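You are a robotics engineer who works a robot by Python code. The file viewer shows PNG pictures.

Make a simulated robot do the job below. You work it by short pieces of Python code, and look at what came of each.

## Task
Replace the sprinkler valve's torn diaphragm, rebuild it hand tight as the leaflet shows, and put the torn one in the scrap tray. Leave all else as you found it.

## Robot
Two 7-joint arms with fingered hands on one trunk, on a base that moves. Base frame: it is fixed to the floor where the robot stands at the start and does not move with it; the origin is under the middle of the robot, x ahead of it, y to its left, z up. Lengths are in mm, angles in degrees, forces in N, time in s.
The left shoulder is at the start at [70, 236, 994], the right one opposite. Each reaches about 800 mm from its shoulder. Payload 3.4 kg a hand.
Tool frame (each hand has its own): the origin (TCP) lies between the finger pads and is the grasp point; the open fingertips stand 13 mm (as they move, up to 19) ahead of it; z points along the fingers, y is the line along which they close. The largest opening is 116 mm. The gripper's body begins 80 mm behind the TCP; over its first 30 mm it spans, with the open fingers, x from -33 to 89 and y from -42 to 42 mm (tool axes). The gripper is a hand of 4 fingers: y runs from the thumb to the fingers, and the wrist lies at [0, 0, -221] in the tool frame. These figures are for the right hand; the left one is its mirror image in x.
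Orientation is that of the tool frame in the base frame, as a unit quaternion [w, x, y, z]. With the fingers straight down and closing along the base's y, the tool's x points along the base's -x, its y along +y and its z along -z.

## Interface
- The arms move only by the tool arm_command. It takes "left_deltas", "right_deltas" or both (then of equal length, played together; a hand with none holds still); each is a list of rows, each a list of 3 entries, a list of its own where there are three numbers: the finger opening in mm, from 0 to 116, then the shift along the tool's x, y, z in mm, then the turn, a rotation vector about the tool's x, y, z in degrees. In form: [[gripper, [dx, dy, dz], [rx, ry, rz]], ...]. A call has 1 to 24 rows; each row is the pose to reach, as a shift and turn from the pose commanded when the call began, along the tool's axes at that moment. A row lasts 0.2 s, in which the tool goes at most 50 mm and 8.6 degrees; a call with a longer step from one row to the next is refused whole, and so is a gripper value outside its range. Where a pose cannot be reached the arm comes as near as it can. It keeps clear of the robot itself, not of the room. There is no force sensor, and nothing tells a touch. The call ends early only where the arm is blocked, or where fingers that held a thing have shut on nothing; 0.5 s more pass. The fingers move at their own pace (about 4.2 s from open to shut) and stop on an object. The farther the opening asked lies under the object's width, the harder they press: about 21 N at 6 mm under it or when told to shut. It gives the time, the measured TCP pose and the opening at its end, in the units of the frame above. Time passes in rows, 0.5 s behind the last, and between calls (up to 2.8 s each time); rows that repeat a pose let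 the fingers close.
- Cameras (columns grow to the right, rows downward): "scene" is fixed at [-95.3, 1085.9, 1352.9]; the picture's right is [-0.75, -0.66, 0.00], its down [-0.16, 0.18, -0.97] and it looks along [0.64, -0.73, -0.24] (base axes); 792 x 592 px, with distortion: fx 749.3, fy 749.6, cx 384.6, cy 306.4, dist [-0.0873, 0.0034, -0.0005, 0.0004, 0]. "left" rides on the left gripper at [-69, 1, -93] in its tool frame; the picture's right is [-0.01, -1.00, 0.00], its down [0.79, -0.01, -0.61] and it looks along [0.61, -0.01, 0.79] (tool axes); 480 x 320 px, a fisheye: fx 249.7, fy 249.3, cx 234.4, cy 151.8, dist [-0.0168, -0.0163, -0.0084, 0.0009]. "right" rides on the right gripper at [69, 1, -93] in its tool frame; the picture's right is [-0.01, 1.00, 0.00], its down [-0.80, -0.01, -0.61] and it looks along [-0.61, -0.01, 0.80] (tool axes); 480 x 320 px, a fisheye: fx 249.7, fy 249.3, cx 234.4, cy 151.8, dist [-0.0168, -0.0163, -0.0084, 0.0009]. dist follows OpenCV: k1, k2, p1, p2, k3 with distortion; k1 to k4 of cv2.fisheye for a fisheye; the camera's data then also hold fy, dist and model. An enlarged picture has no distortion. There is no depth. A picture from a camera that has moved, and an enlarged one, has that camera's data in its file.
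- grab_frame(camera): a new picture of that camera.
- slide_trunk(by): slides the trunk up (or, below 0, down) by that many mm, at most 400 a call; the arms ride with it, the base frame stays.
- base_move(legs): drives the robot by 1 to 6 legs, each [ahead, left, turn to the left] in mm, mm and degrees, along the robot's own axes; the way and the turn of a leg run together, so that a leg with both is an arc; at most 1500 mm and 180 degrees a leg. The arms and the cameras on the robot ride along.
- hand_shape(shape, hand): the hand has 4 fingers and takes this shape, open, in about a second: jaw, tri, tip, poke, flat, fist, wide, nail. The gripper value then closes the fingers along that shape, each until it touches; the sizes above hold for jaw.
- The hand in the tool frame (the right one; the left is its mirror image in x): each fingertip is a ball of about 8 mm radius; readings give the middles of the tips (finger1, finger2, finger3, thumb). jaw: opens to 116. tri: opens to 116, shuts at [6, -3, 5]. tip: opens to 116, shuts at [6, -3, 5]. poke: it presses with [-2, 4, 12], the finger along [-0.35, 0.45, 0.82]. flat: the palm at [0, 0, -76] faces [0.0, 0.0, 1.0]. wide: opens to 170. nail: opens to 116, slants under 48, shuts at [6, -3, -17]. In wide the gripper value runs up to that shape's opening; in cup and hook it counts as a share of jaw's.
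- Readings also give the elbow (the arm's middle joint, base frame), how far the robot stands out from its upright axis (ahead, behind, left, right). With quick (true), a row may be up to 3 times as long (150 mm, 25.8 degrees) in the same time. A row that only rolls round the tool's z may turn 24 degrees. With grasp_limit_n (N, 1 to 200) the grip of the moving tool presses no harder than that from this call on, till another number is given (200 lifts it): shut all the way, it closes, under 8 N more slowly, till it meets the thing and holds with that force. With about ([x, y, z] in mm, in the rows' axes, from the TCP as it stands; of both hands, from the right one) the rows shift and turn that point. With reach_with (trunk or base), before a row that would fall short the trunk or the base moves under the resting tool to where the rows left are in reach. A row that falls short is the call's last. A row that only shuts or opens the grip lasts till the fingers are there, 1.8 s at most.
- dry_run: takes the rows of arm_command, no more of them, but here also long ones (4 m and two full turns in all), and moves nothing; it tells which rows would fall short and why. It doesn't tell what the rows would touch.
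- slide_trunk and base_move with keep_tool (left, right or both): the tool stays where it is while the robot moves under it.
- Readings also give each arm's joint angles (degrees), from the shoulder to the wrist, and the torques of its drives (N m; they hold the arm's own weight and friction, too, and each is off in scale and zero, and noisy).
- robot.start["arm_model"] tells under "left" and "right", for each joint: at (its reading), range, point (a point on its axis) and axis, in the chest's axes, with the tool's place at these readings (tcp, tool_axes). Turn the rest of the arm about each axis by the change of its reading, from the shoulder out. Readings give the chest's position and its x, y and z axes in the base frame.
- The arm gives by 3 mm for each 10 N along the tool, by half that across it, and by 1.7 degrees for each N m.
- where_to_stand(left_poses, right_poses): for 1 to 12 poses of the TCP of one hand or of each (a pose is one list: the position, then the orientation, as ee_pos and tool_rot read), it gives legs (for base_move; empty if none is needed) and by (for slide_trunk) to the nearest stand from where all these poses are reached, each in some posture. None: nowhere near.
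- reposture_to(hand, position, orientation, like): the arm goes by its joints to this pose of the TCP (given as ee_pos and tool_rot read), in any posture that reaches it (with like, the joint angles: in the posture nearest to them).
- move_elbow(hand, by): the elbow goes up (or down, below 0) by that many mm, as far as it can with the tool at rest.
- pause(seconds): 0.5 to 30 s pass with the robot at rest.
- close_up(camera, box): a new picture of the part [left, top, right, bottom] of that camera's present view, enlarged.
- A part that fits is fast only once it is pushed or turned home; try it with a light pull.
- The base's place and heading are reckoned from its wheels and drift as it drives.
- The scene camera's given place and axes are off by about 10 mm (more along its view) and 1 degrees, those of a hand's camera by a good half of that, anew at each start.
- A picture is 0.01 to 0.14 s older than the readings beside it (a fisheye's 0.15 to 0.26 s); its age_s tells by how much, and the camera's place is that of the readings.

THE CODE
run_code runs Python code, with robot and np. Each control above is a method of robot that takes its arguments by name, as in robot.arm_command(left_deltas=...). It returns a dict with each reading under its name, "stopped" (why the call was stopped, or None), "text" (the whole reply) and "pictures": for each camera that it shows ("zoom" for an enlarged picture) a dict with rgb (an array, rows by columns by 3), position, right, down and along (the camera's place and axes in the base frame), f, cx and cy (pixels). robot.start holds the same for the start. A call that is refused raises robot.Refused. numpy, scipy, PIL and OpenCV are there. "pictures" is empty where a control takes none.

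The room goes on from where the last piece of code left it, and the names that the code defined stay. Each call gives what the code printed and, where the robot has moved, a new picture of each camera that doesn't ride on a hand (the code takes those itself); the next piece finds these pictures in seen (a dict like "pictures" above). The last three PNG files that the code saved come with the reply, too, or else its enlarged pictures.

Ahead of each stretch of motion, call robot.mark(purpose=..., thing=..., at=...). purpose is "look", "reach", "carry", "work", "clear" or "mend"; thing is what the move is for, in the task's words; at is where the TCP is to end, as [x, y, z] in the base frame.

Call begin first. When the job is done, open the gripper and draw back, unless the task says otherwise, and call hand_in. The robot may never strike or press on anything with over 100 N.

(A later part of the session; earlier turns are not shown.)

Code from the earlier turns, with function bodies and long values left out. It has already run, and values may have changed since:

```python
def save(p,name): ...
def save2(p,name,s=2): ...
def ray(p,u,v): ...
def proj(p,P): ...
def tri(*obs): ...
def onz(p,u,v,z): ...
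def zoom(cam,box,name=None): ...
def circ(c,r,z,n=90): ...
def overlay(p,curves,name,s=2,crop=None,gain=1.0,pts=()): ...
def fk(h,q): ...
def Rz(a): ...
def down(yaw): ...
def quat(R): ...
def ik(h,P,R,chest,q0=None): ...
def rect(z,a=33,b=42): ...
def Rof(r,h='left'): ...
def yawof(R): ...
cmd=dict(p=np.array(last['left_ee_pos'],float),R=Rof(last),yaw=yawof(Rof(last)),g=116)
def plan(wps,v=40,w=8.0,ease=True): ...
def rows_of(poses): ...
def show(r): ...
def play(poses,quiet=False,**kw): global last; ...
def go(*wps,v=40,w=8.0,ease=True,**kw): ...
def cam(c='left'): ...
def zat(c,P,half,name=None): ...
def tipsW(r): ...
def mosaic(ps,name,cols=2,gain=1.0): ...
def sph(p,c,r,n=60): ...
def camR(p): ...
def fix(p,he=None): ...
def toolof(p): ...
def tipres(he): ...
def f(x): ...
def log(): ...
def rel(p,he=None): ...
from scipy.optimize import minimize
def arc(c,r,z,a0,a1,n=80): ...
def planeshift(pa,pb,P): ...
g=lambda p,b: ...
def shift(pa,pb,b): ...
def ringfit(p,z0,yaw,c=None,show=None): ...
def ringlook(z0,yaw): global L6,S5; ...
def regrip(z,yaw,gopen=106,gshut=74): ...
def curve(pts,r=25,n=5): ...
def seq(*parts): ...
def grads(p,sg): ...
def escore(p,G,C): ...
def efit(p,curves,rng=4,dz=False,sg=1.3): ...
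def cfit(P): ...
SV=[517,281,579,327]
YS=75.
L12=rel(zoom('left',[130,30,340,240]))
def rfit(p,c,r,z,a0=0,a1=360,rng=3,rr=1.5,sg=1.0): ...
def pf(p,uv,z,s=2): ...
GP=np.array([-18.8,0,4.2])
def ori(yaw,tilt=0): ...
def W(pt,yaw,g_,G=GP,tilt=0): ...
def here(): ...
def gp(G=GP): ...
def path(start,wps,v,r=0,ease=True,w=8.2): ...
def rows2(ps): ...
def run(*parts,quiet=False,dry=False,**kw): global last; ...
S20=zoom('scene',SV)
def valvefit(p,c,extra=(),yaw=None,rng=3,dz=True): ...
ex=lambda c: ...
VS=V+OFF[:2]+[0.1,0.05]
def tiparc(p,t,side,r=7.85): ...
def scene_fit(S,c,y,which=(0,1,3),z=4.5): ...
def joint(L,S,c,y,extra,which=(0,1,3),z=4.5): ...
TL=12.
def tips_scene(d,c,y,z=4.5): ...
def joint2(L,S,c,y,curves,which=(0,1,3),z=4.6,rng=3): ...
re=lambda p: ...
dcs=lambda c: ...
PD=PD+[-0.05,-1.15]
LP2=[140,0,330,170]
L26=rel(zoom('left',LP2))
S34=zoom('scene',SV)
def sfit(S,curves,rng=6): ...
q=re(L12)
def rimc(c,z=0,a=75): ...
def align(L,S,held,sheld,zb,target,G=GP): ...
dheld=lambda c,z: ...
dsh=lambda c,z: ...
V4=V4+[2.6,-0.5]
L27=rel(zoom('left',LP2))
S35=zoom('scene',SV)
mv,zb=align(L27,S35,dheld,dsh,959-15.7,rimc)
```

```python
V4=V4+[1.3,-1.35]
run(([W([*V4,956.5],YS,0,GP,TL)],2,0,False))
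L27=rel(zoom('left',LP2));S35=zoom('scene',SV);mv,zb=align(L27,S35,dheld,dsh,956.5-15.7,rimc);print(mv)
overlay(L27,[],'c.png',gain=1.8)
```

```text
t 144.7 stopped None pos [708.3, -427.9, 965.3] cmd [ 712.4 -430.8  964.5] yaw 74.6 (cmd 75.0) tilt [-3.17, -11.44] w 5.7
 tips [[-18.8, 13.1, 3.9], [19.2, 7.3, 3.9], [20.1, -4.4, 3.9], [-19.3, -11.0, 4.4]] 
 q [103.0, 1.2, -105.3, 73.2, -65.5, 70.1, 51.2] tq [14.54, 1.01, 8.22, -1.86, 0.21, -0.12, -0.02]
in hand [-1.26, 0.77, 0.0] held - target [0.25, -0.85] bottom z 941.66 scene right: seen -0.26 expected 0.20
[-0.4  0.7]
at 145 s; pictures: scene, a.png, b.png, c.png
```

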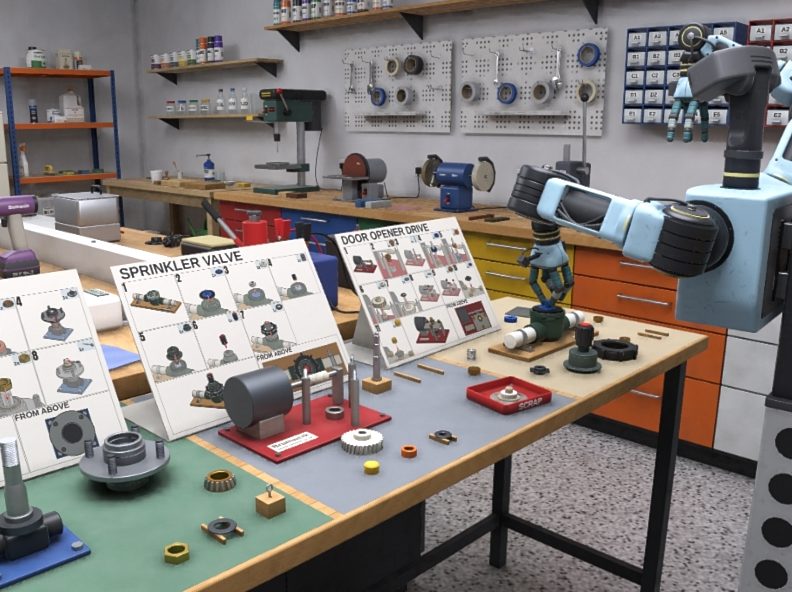

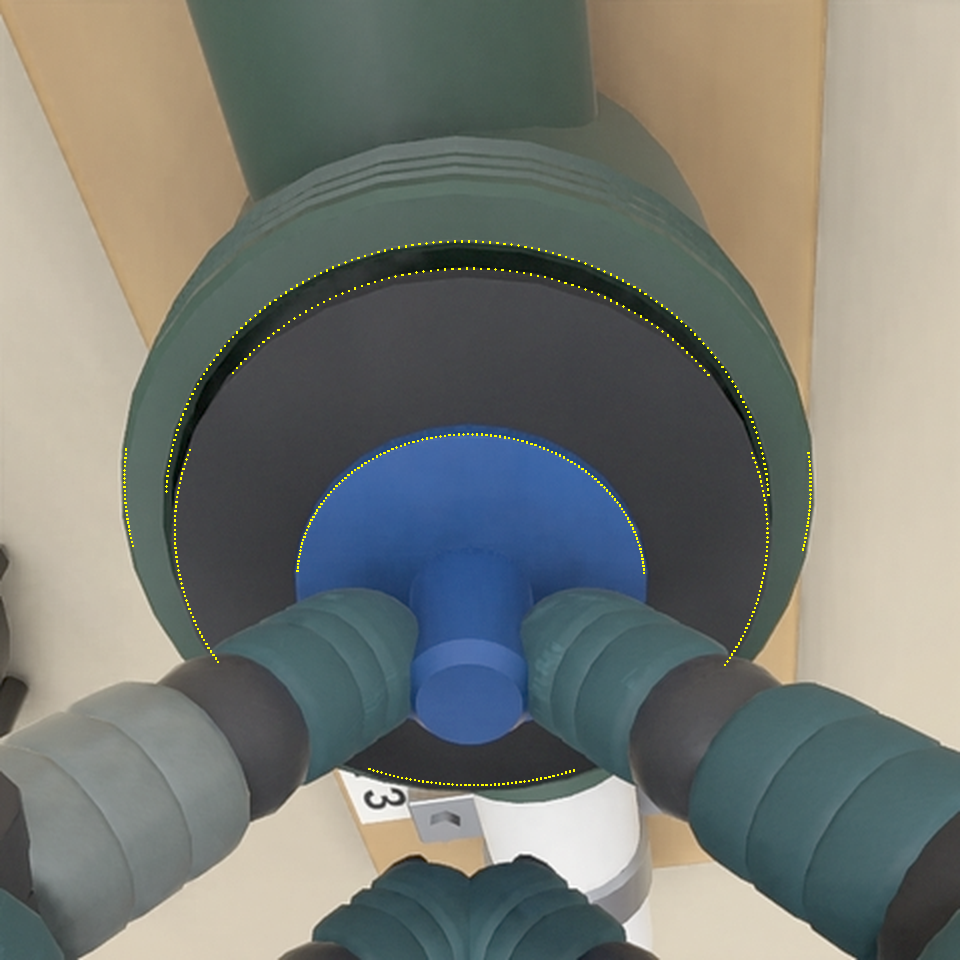

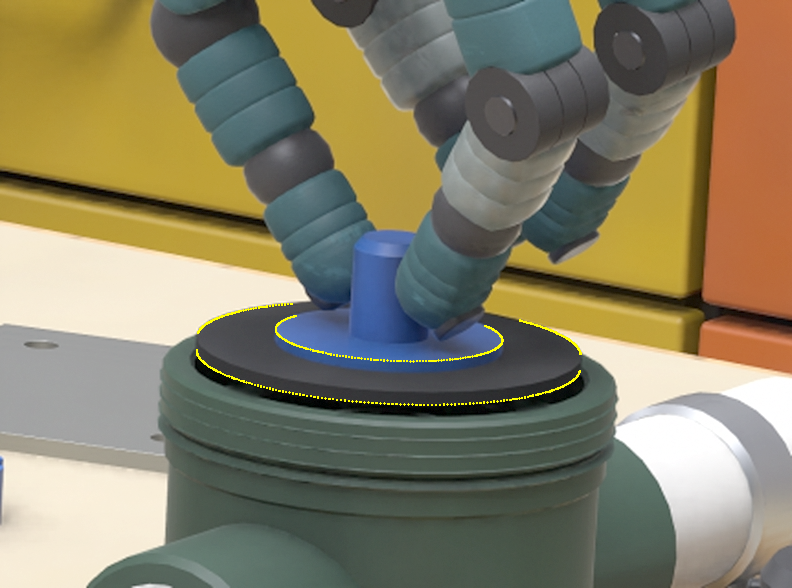

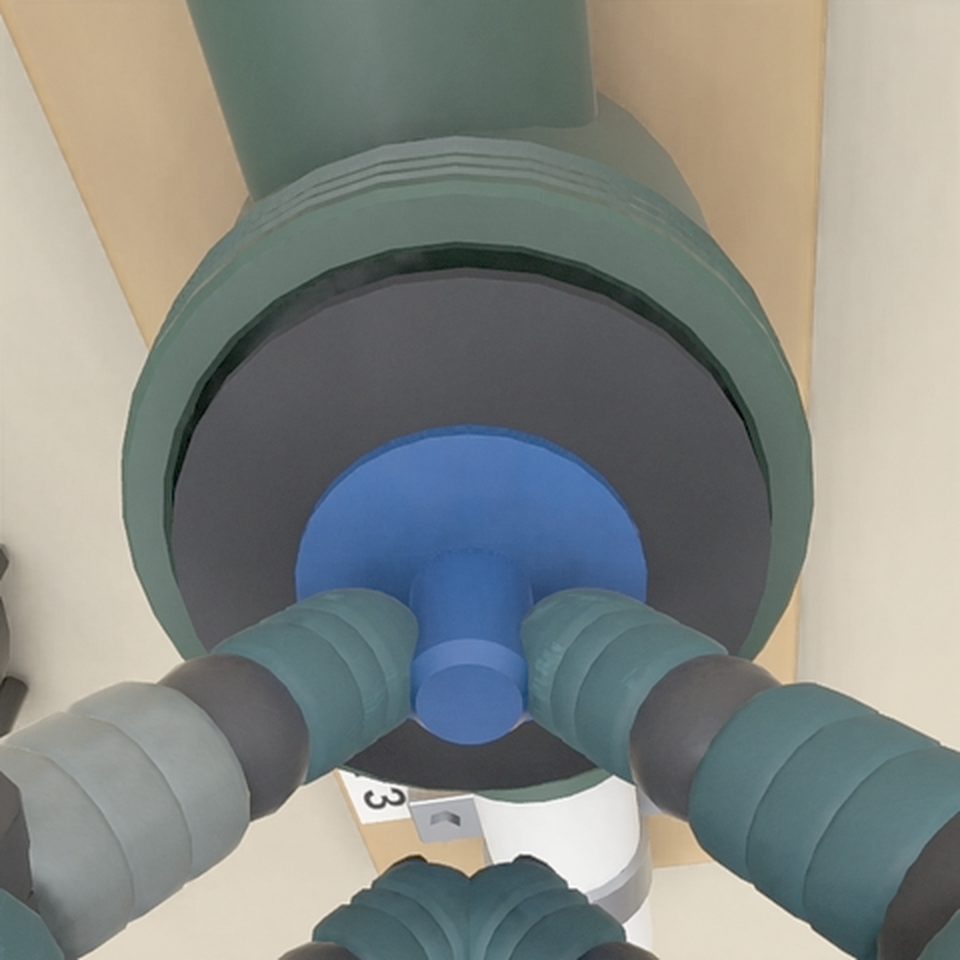

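```python
V4=V4+[-0.35,0.5]
run(([W([*V4,955.7],YS,0,GP,TL)],2,0,False),([W([*V4,951.5],YS,0,GP,TL)],1.5,0,False))
L28=rel(zoom('left',LP2));S36=zoom('scene',SV);print(efit(L28,dheld(V4,951.5-15.7)).round(2).tolist())
overlay(L28,[],'a.png',gain=1.7);mosaic([S35,S36],'b.png',gain=1.4)
```

```text
t 146.0 stopped None pos [708.0, -427.9, 960.7] cmd [ 712.  -430.3  959.5] yaw 74.5 (cmd 75.0) tilt [-3.19, -11.44] w 5.7
 tips [[-18.8, 13.1, 3.9], [19.2, 7.3, 3.9], [20.1, -4.4, 3.9], [-19.3, -11.0, 4.4]] 
 q [102.5, 1.2, -105.7, 73.4, -65.8, 69.6, 51.3] tq [15.38, 2.12, 8.02, -1.58, 0.06, -0.28, 0.02]
[-1.35, 0.82, 0.0]
at 146 s; pictures: scene, a.png, b.png
```

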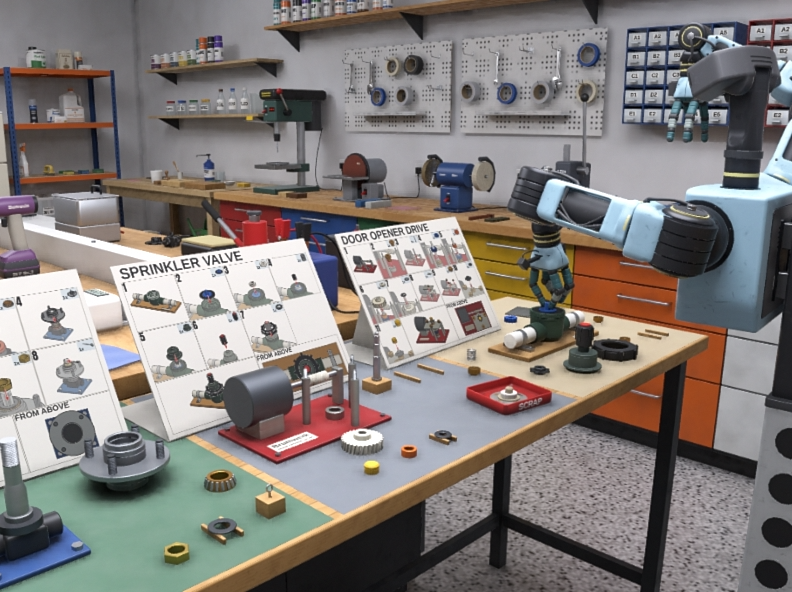

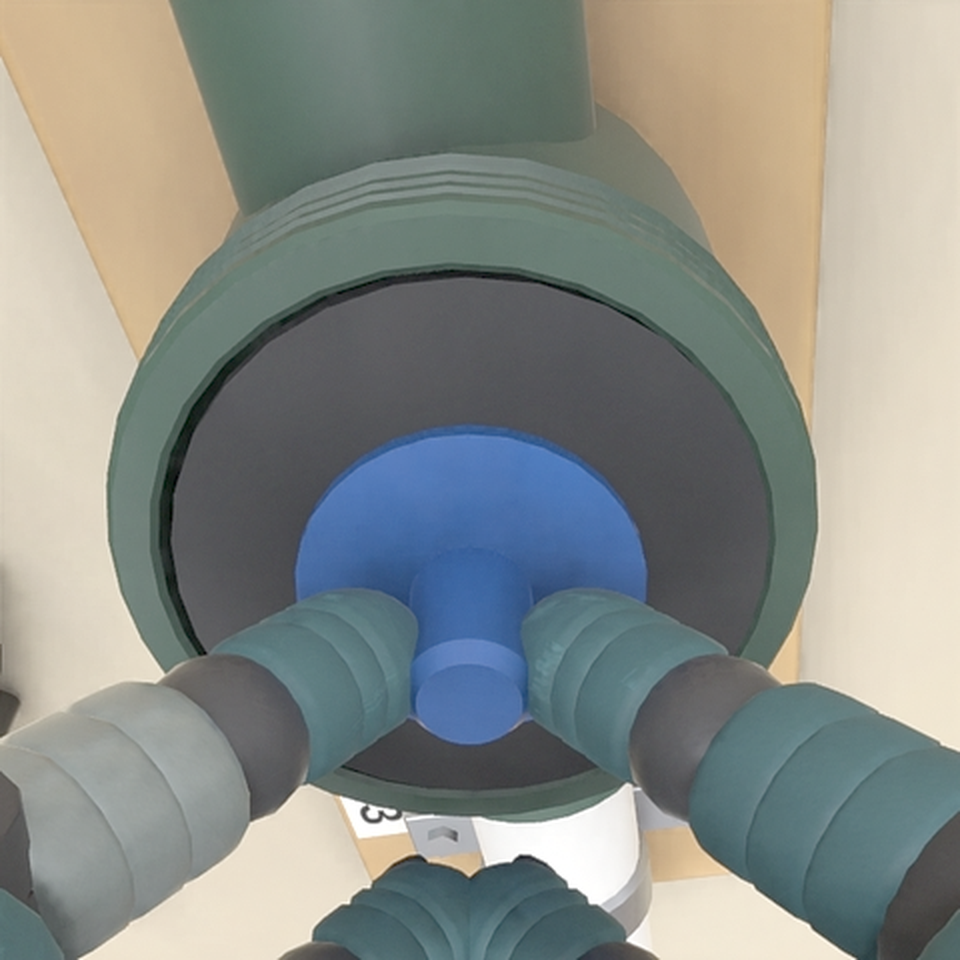

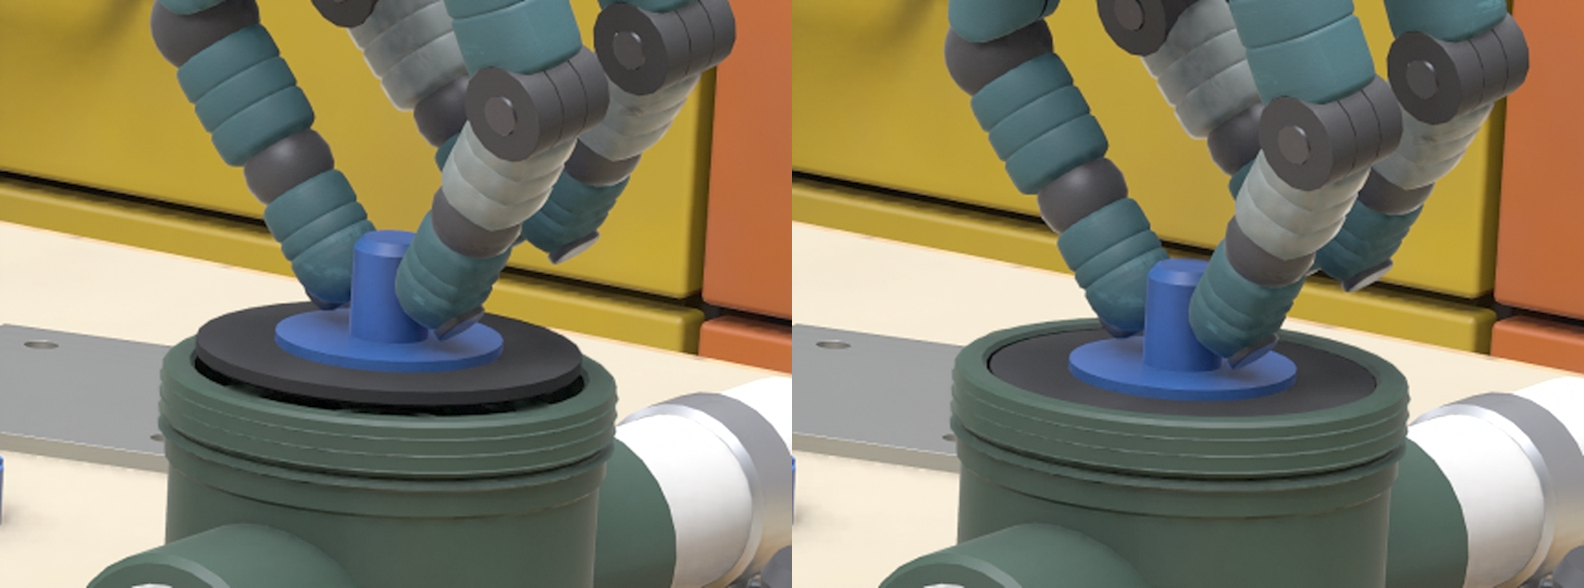

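```python
V4=V4+[-0.7,0.1]
run(([W([*V4,950.5],YS,0,GP,TL)],2,0,False),([W([*V4,945.6],YS,0,GP,TL)],1.7,0,False))
L28=rel(zoom('left',LP2));S36=zoom('scene',SV);print(efit(L28,dheld(V4,945.6-15.7)).round(2).tolist())
overlay(L28,[],'a.png',gain=1.7);mosaic([S20,S36],'b.png',gain=1.4)
```

```text
t 147.1 stopped None pos [707.4, -427.1, 955.8] cmd [ 711.3 -430.2  953.6] yaw 74.6 (cmd 75.0) tilt [-3.1, -11.53] w 5.7
 tips [[-18.8, 13.1, 3.9], [19.2, 7.3, 3.9], [20.1, -4.4, 3.9], [-19.3, -11.0, 4.4]] 
 q [102.0, 1.4, -106.1, 73.8, -66.2, 68.9, 51.5] tq [14.49, 1.83, 7.85, -1.61, 0.07, -0.35, 0.0]
[-1.16, 0.74, 0.0]
at 147 s; pictures: scene, a.png, b.png
```

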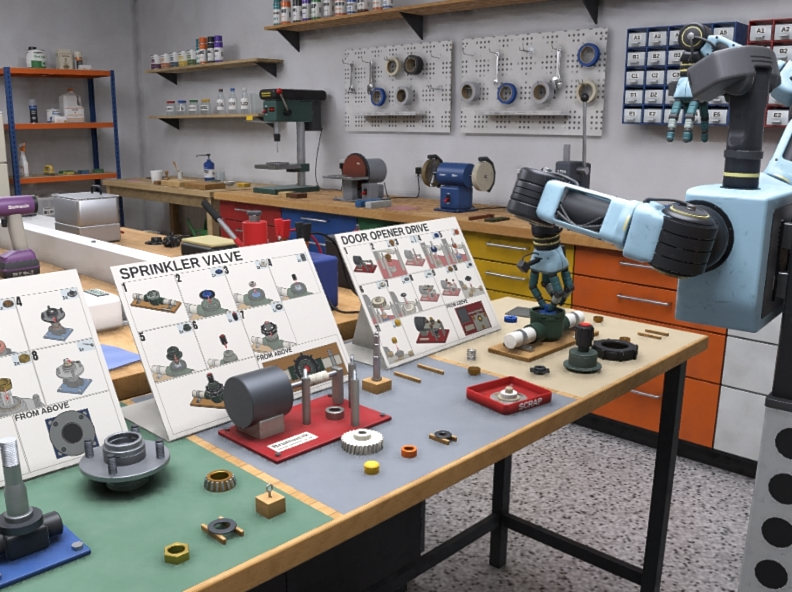

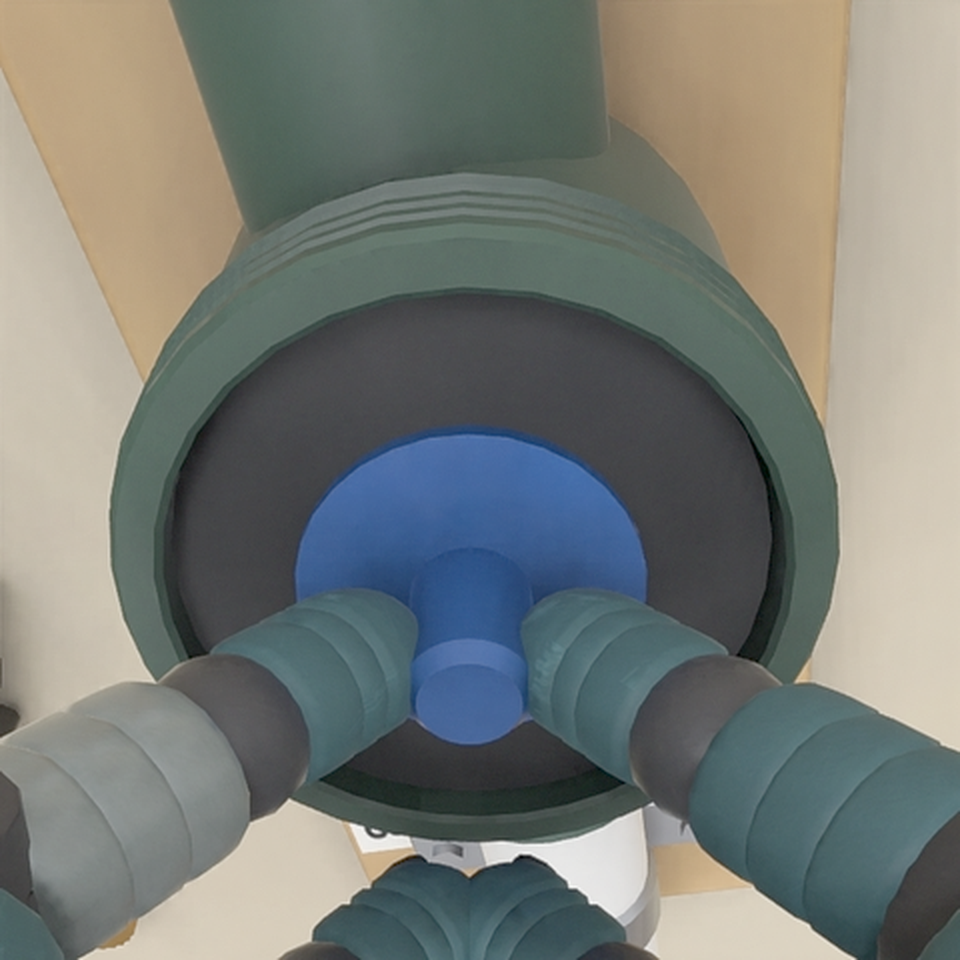

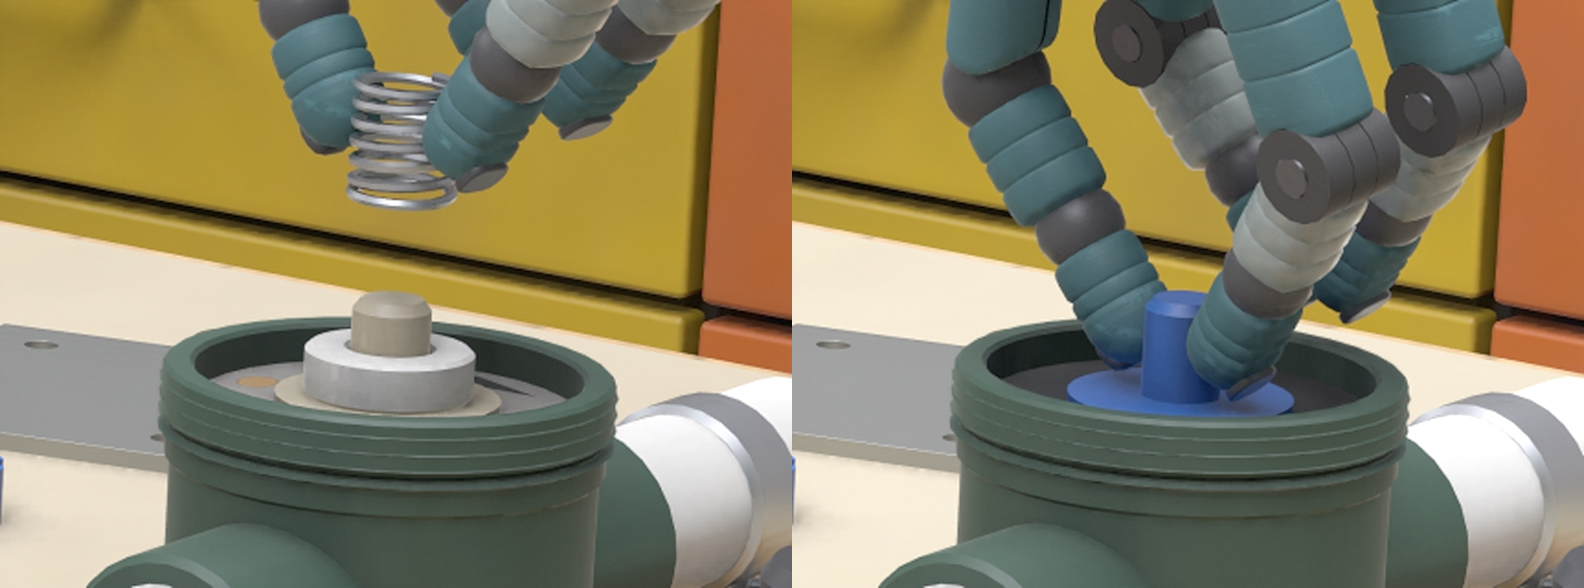

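```python
robot.mark(purpose='clear',thing='new diaphragm',at=[*V4,990])
run(([W([*V4,945.8],YS,24,GP,TL)],2),quiet=True)
S37=zoom('scene',SV)
PT2=np.array([583.5,-38.5])
robot.mark(purpose='reach',thing='valve washer',at=[*PT2,885])
run(([W([*V4,965],YS,24,GP,TL)],10,0,False),([W([*V4,990],YS,38,GP,TL),W([*PT2,950],YS,38,GP,TL),W([*PT2,889],YS,38,GP,TL)],30,24))
L29=rel(zoom('left',LP2));STB=[478,370,540,416];S38=zoom('scene',STB,'b.png');overlay(L29,[circ(PT2,33.85,866.9),circ(PT2,19.9,868.9),circ(PT2,15,876.2)],'a.png');mosaic([S20,S37],'c.png',gain=1.4)
```

```text
t 153.7 stopped None pos [576.7, -53.0, 896.3] cmd [579.  -55.4 897. ] yaw 74.6 (cmd 75.0) tilt [-3.19, -11.6] w 38.6
 tips [[-19.3, 26.9, 3.7], [18.9, 27.6, 3.3], [19.3, -27.5, 5.1], [-20.2, -27.1, 4.2]] 
 q [108.2, 87.0, -121.0, 131.1, -86.9, 74.0, 26.5] tq [6.44, -4.12, 7.82, -0.08, 0.27, -0.02, 0.01]
at 154 s; pictures: scene, b.png, a.png, c.png
```

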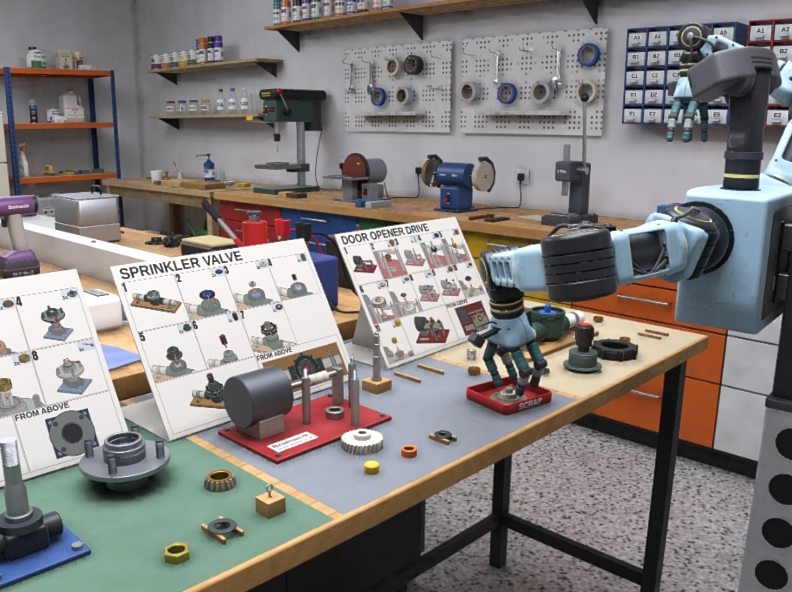

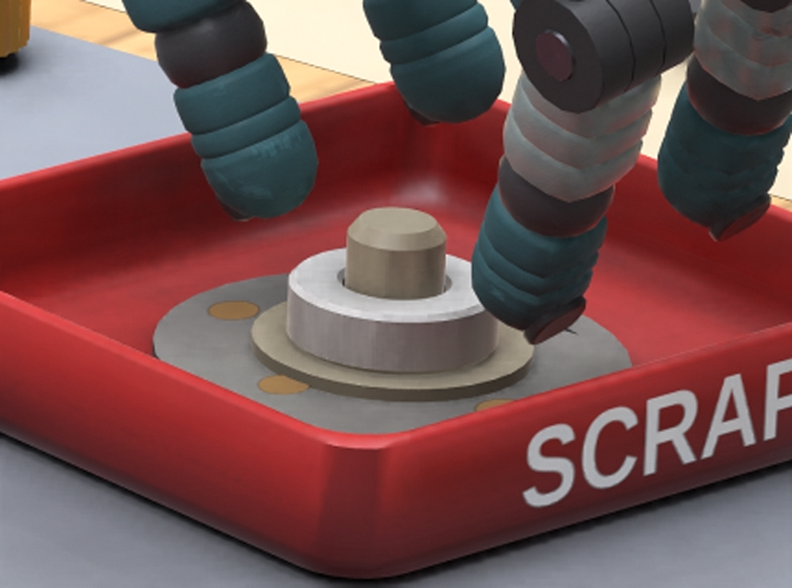

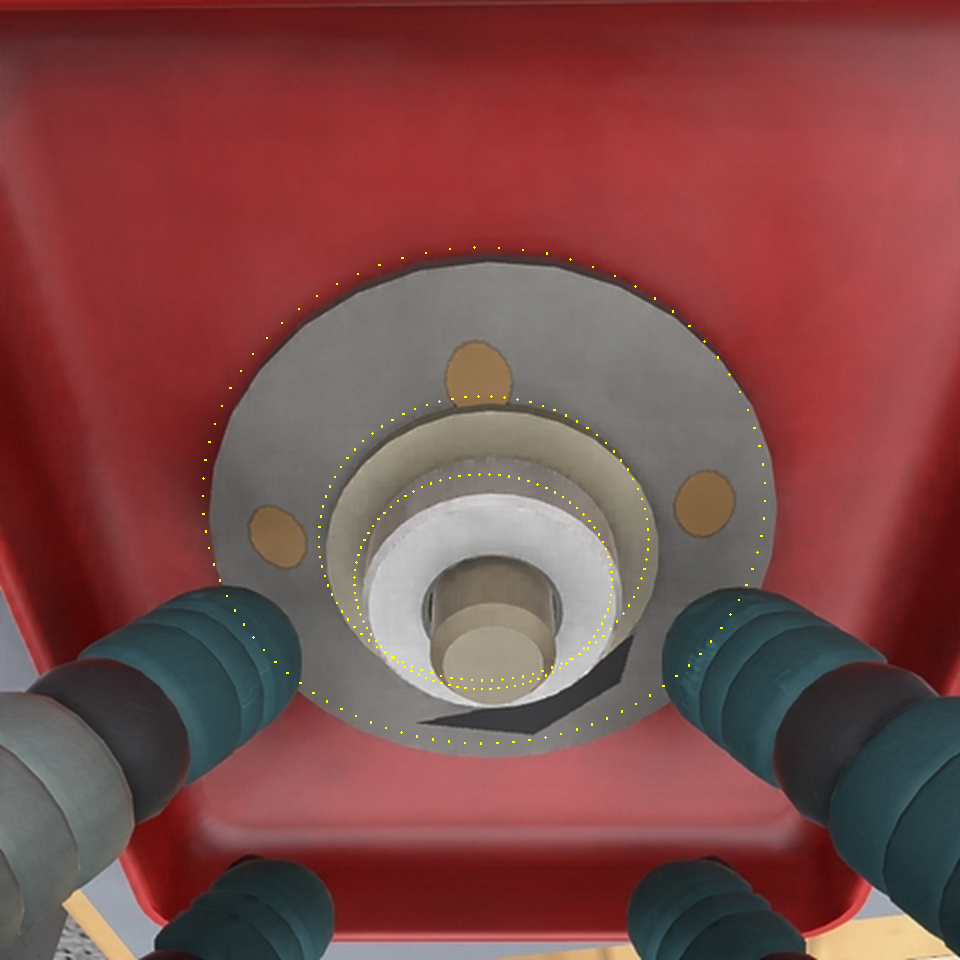

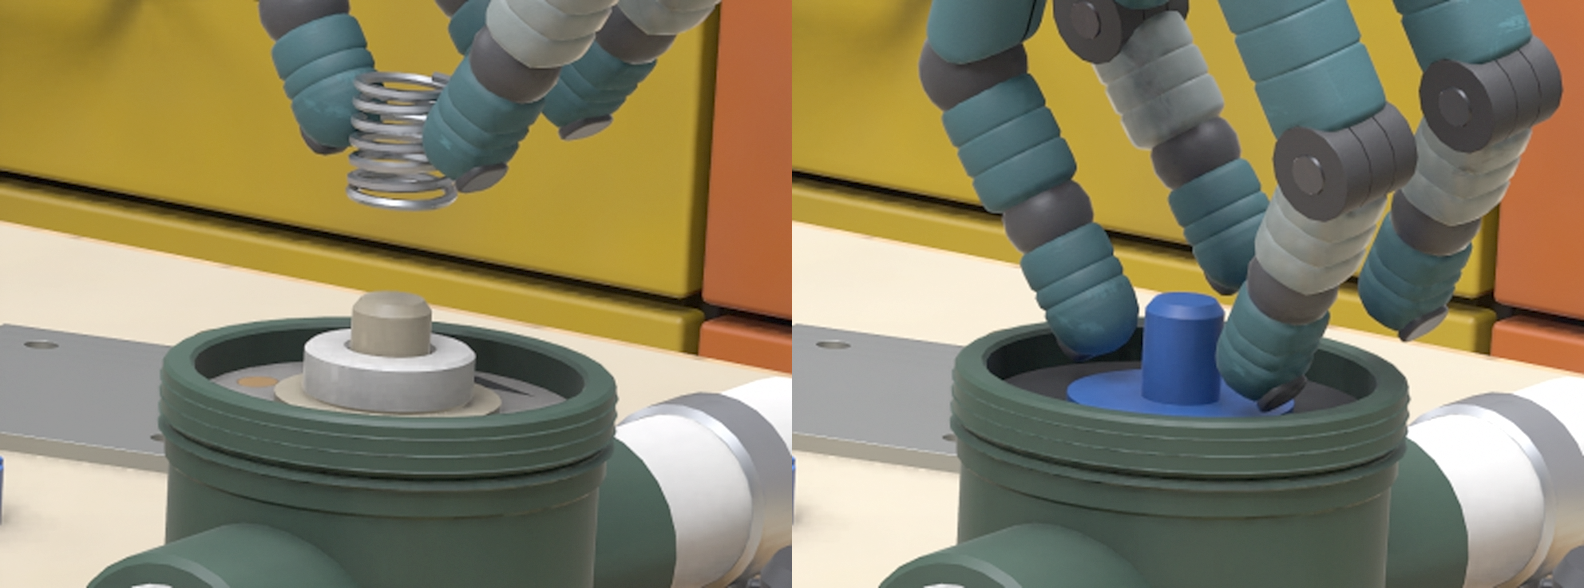

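```python
TS=onz(S38,394,334,868.9)[:2]
x,a,b,sc=sfit(S38,[arc(TS,20,868.9,20,215,150)],rng=1.5);TS=onz(S38,*proj(S38,np.r_[TS,868.9]+x[0]*a+x[1]*b)[0],868.9)[:2];print(TS)
overlay(S38,[circ(TS,20,868.9),circ(TS,15,868.9),circ(TS,15,876.7),circ(TS,14,877.7),circ(TS,7,884.9),circ(TS,34,866.9)],'c.png',gain=1.2)
SREF=np.r_[TS,0]
tcs=lambda c:[arc(c,33.85,866.9,YS+30,YS+95),arc(c,33.85,866.9,YS-95,YS-30),arc(c,33.85,866.9,YS+150,YS+210),arc(c,19.9,868.9,YS-90,YS+90,150)]
d=joint2(L29,S38,PT2,27.2,tcs(PT2),z=4.4);dw=efit(L29,[circ(PT2,15.05,876.7+d[2],150)]);print(dw.round(2).tolist())
```

```text
[577.5 -34.9]
hand cam d [0.74, -1.48, 0.46] dz 0.47 scene right: seen -0.60, expected -0.10
[0.63, -2.19, 0.0]
at 154 s; pictures: c.png, a.png, b.png
```

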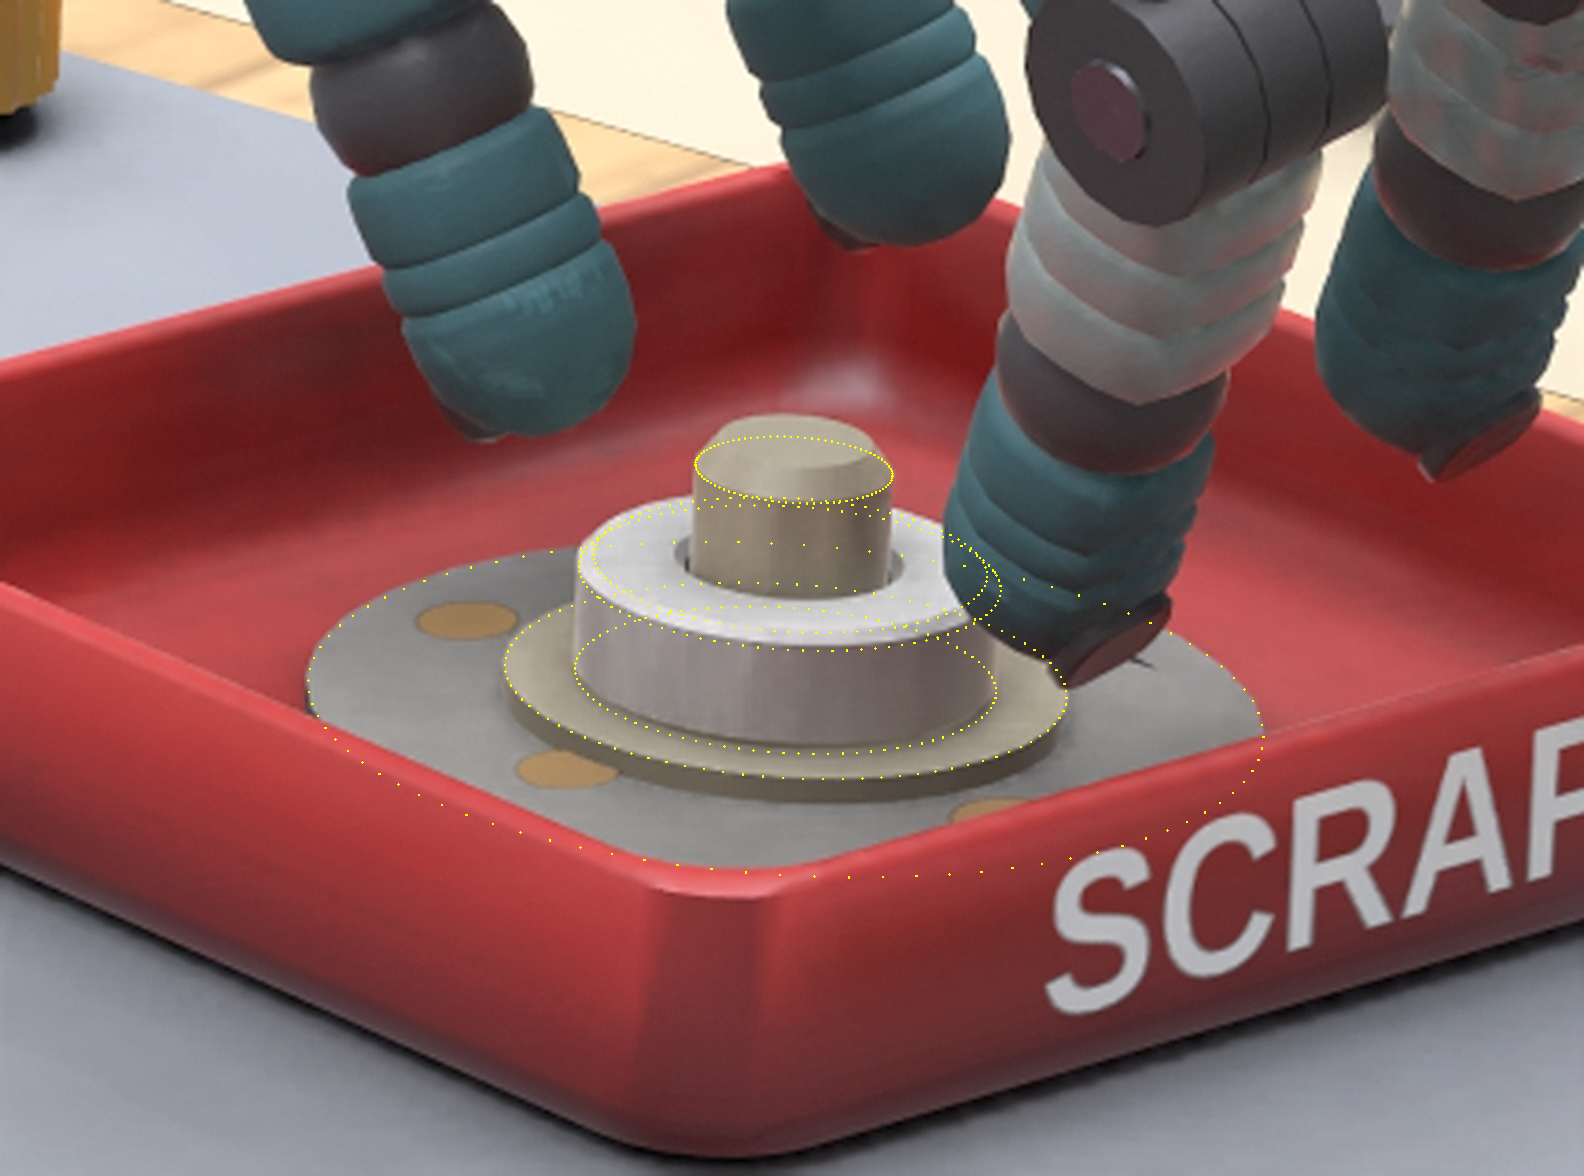

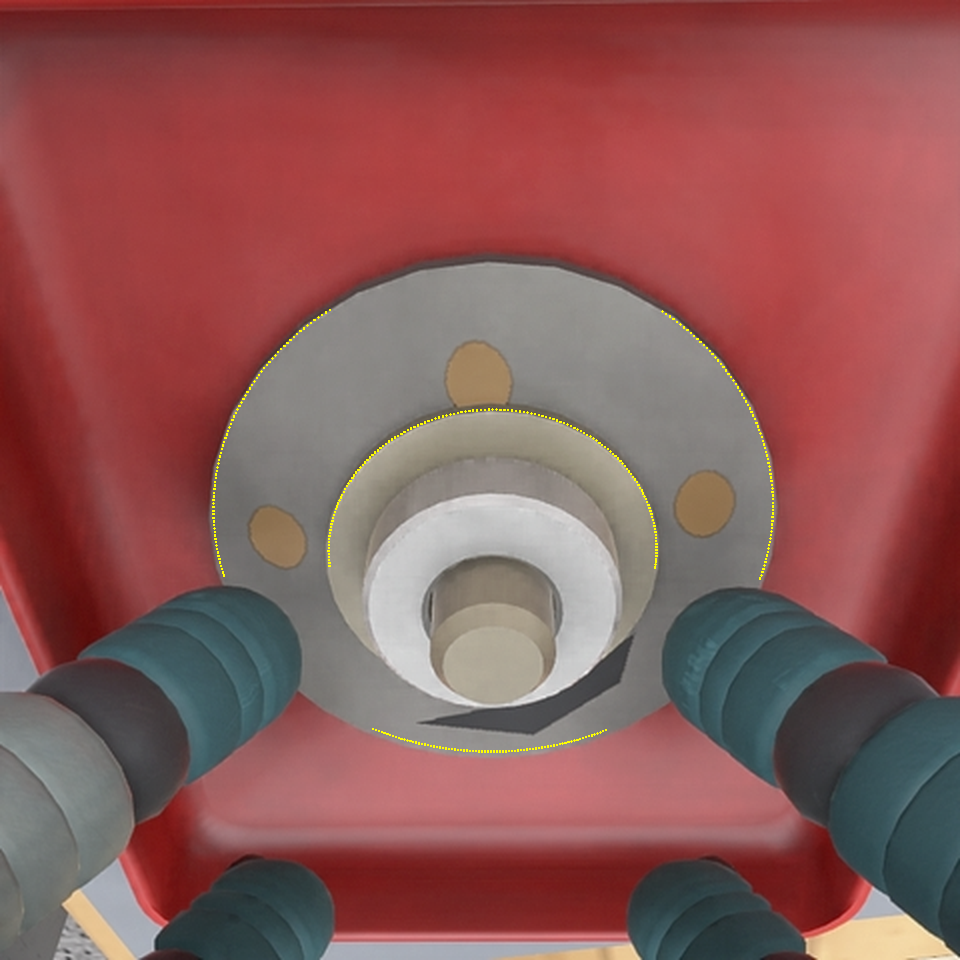

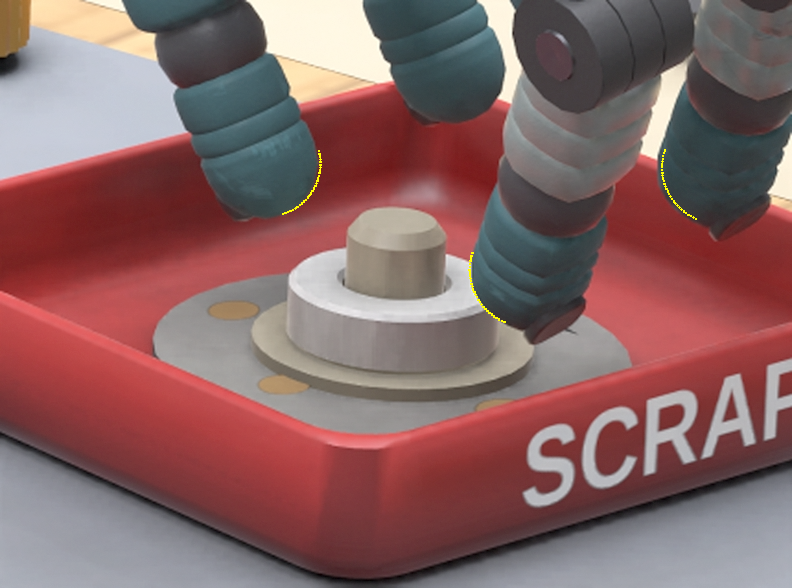

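```python
PT2=PT2+[0.55,-2.0];ZW2=878.3
run(([W([*PT2,886],YS,38,GP,TL),W([*PT2,ZW2],YS,38,GP,TL)],4))
L30=rel(zoom('left',LP2));S39=zoom('scene',STB)
tcs=lambda c:[arc(c,33.85,866.9,YS+20,YS+70),arc(c,33.85,866.9,YS-70,YS-20),arc(c,33.85,866.9,YS+150,YS+210),arc(c,19.9,868.9,YS-80,YS+80,150)]
d=joint2(L30,S39,PT2,27.2,tcs(PT2),z=4.4);dw=efit(L30,[circ(PT2,15.05,877+d[2],150)]);print(dw.round(2).tolist())
```

```text
t 155.1 stopped None pos [577.9, -54.2, 887.0] cmd [579.5 -57.4 886.3] yaw 74.6 (cmd 75.0) tilt [-3.19, -11.6] w 38.6
 tips [[-19.3, 26.9, 3.7], [18.9, 27.6, 3.3], [19.3, -27.5, 5.1], [-20.2, -27.1, 4.2]] 
 q [106.8, 85.9, -121.7, 130.5, -88.0, 72.1, 26.9] tq [5.77, -3.72, 7.15, -0.27, 0.21, -0.21, -0.02]
hand cam d [-0.31, 1.61, 0.36] dz 0.36 scene right: seen -0.80, expected 0.54
[-0.33, 1.63, 0.0]
at 155 s; pictures: scene, a.png, b.png
```

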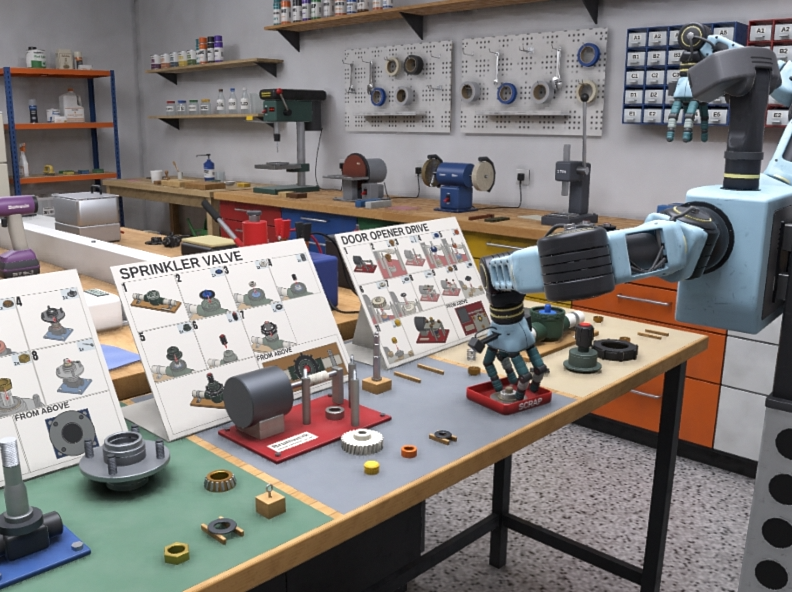

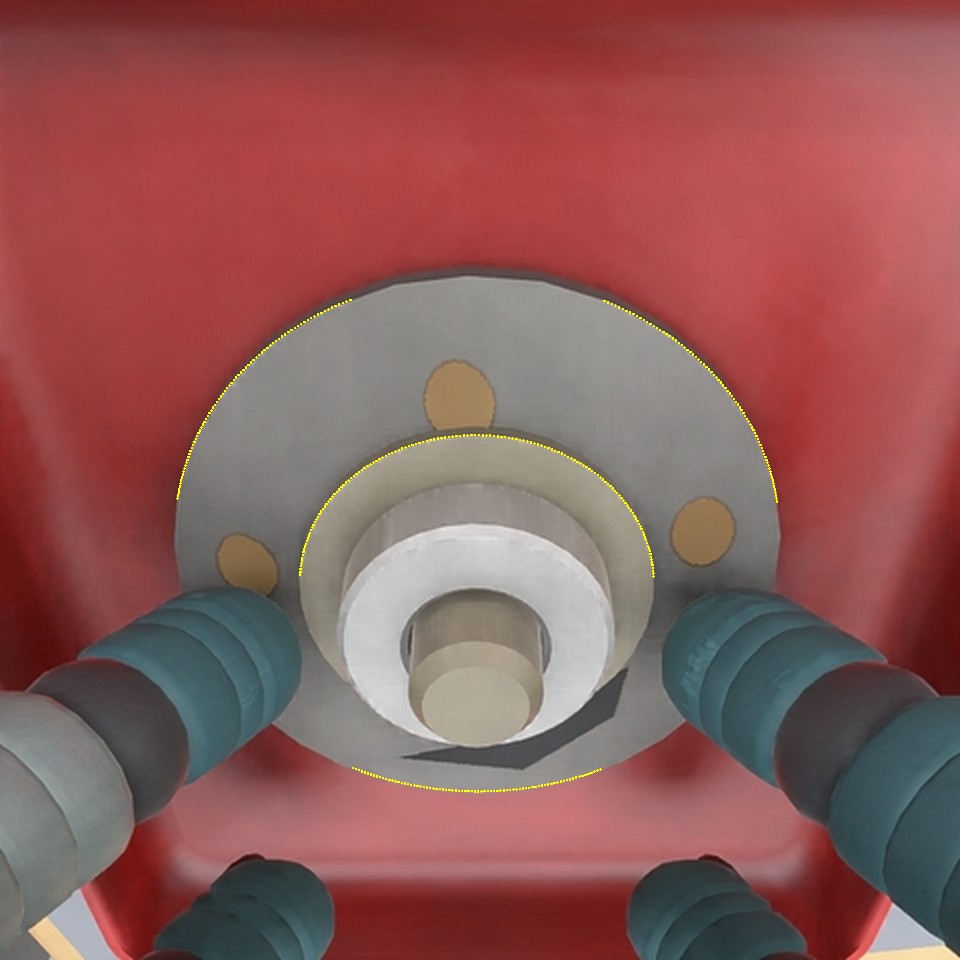

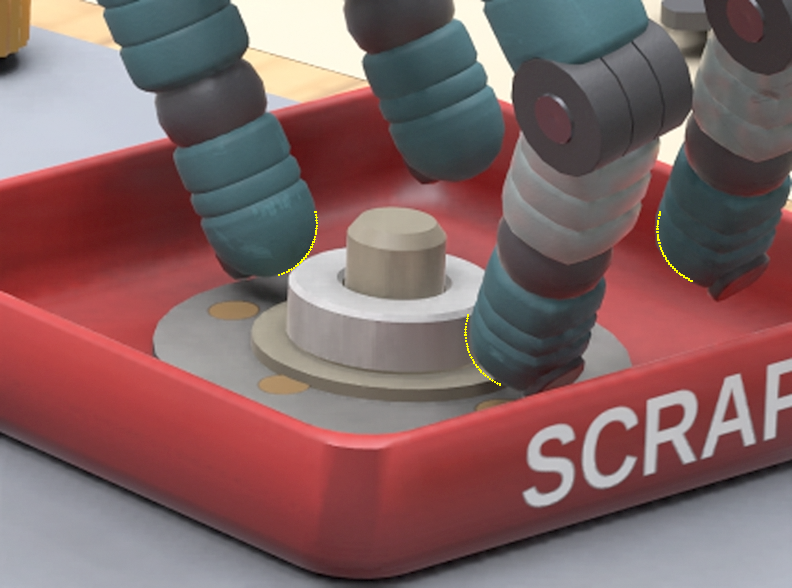

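```python
PT2=PT2+[-0.4,1.0];ZW2=878.0
run(([W([*PT2,ZW2],YS,35,GP,TL)],2),([W([*PT2,ZW2],YS,22,GP,TL)],2),grasp_limit_n=9)
L31=rel(zoom('left',LP2));S40=zoom('scene',STB)
robot.mark(purpose='carry',thing='valve washer',at=[*V4,953])
run(([W([*PT2,ZW2+8],YS,22,GP,TL)],3))
L32=rel(zoom('left',LP2));S41=zoom('scene',STB);mosaic([L31,L32],'a.png');mosaic([S40,S41],'b.png',gain=1.2)
```

```text
t 156.8 stopped None pos [577.5, -53.6, 887.5] cmd [579.1 -56.4 886. ] yaw 74.6 (cmd 75.0) tilt [-3.19, -11.6] w 23.0
 tips [[-18.9, 19.4, 4.2], [18.9, 11.6, 2.0], [19.2, -10.4, 2.0], [-18.3, -19.8, 4.3]] 
 q [106.9, 86.0, -121.6, 130.6, -88.0, 72.2, 26.9] tq [5.88, -3.2, 7.17, -0.19, 0.12, -0.2, 0.0]
t 158.5 stopped None pos [578.1, -54.7, 893.9] cmd [579.1 -56.4 894. ] yaw 74.6 (cmd 75.0) tilt [-3.19, -11.6] w 21.7
 tips [[-18.4, 20.1, 4.2], [18.3, 13.7, 2.9], [19.5, -12.5, 3.0], [-19.4, -19.8, 4.0]] 
 q [107.4, 86.5, -120.7, 130.9, -87.1, 73.5, 26.8] tq [6.54, -3.05, 7.36, -0.19, 0.17, -0.14, -0.01]
at 158 s; pictures: scene, a.png, b.png
```

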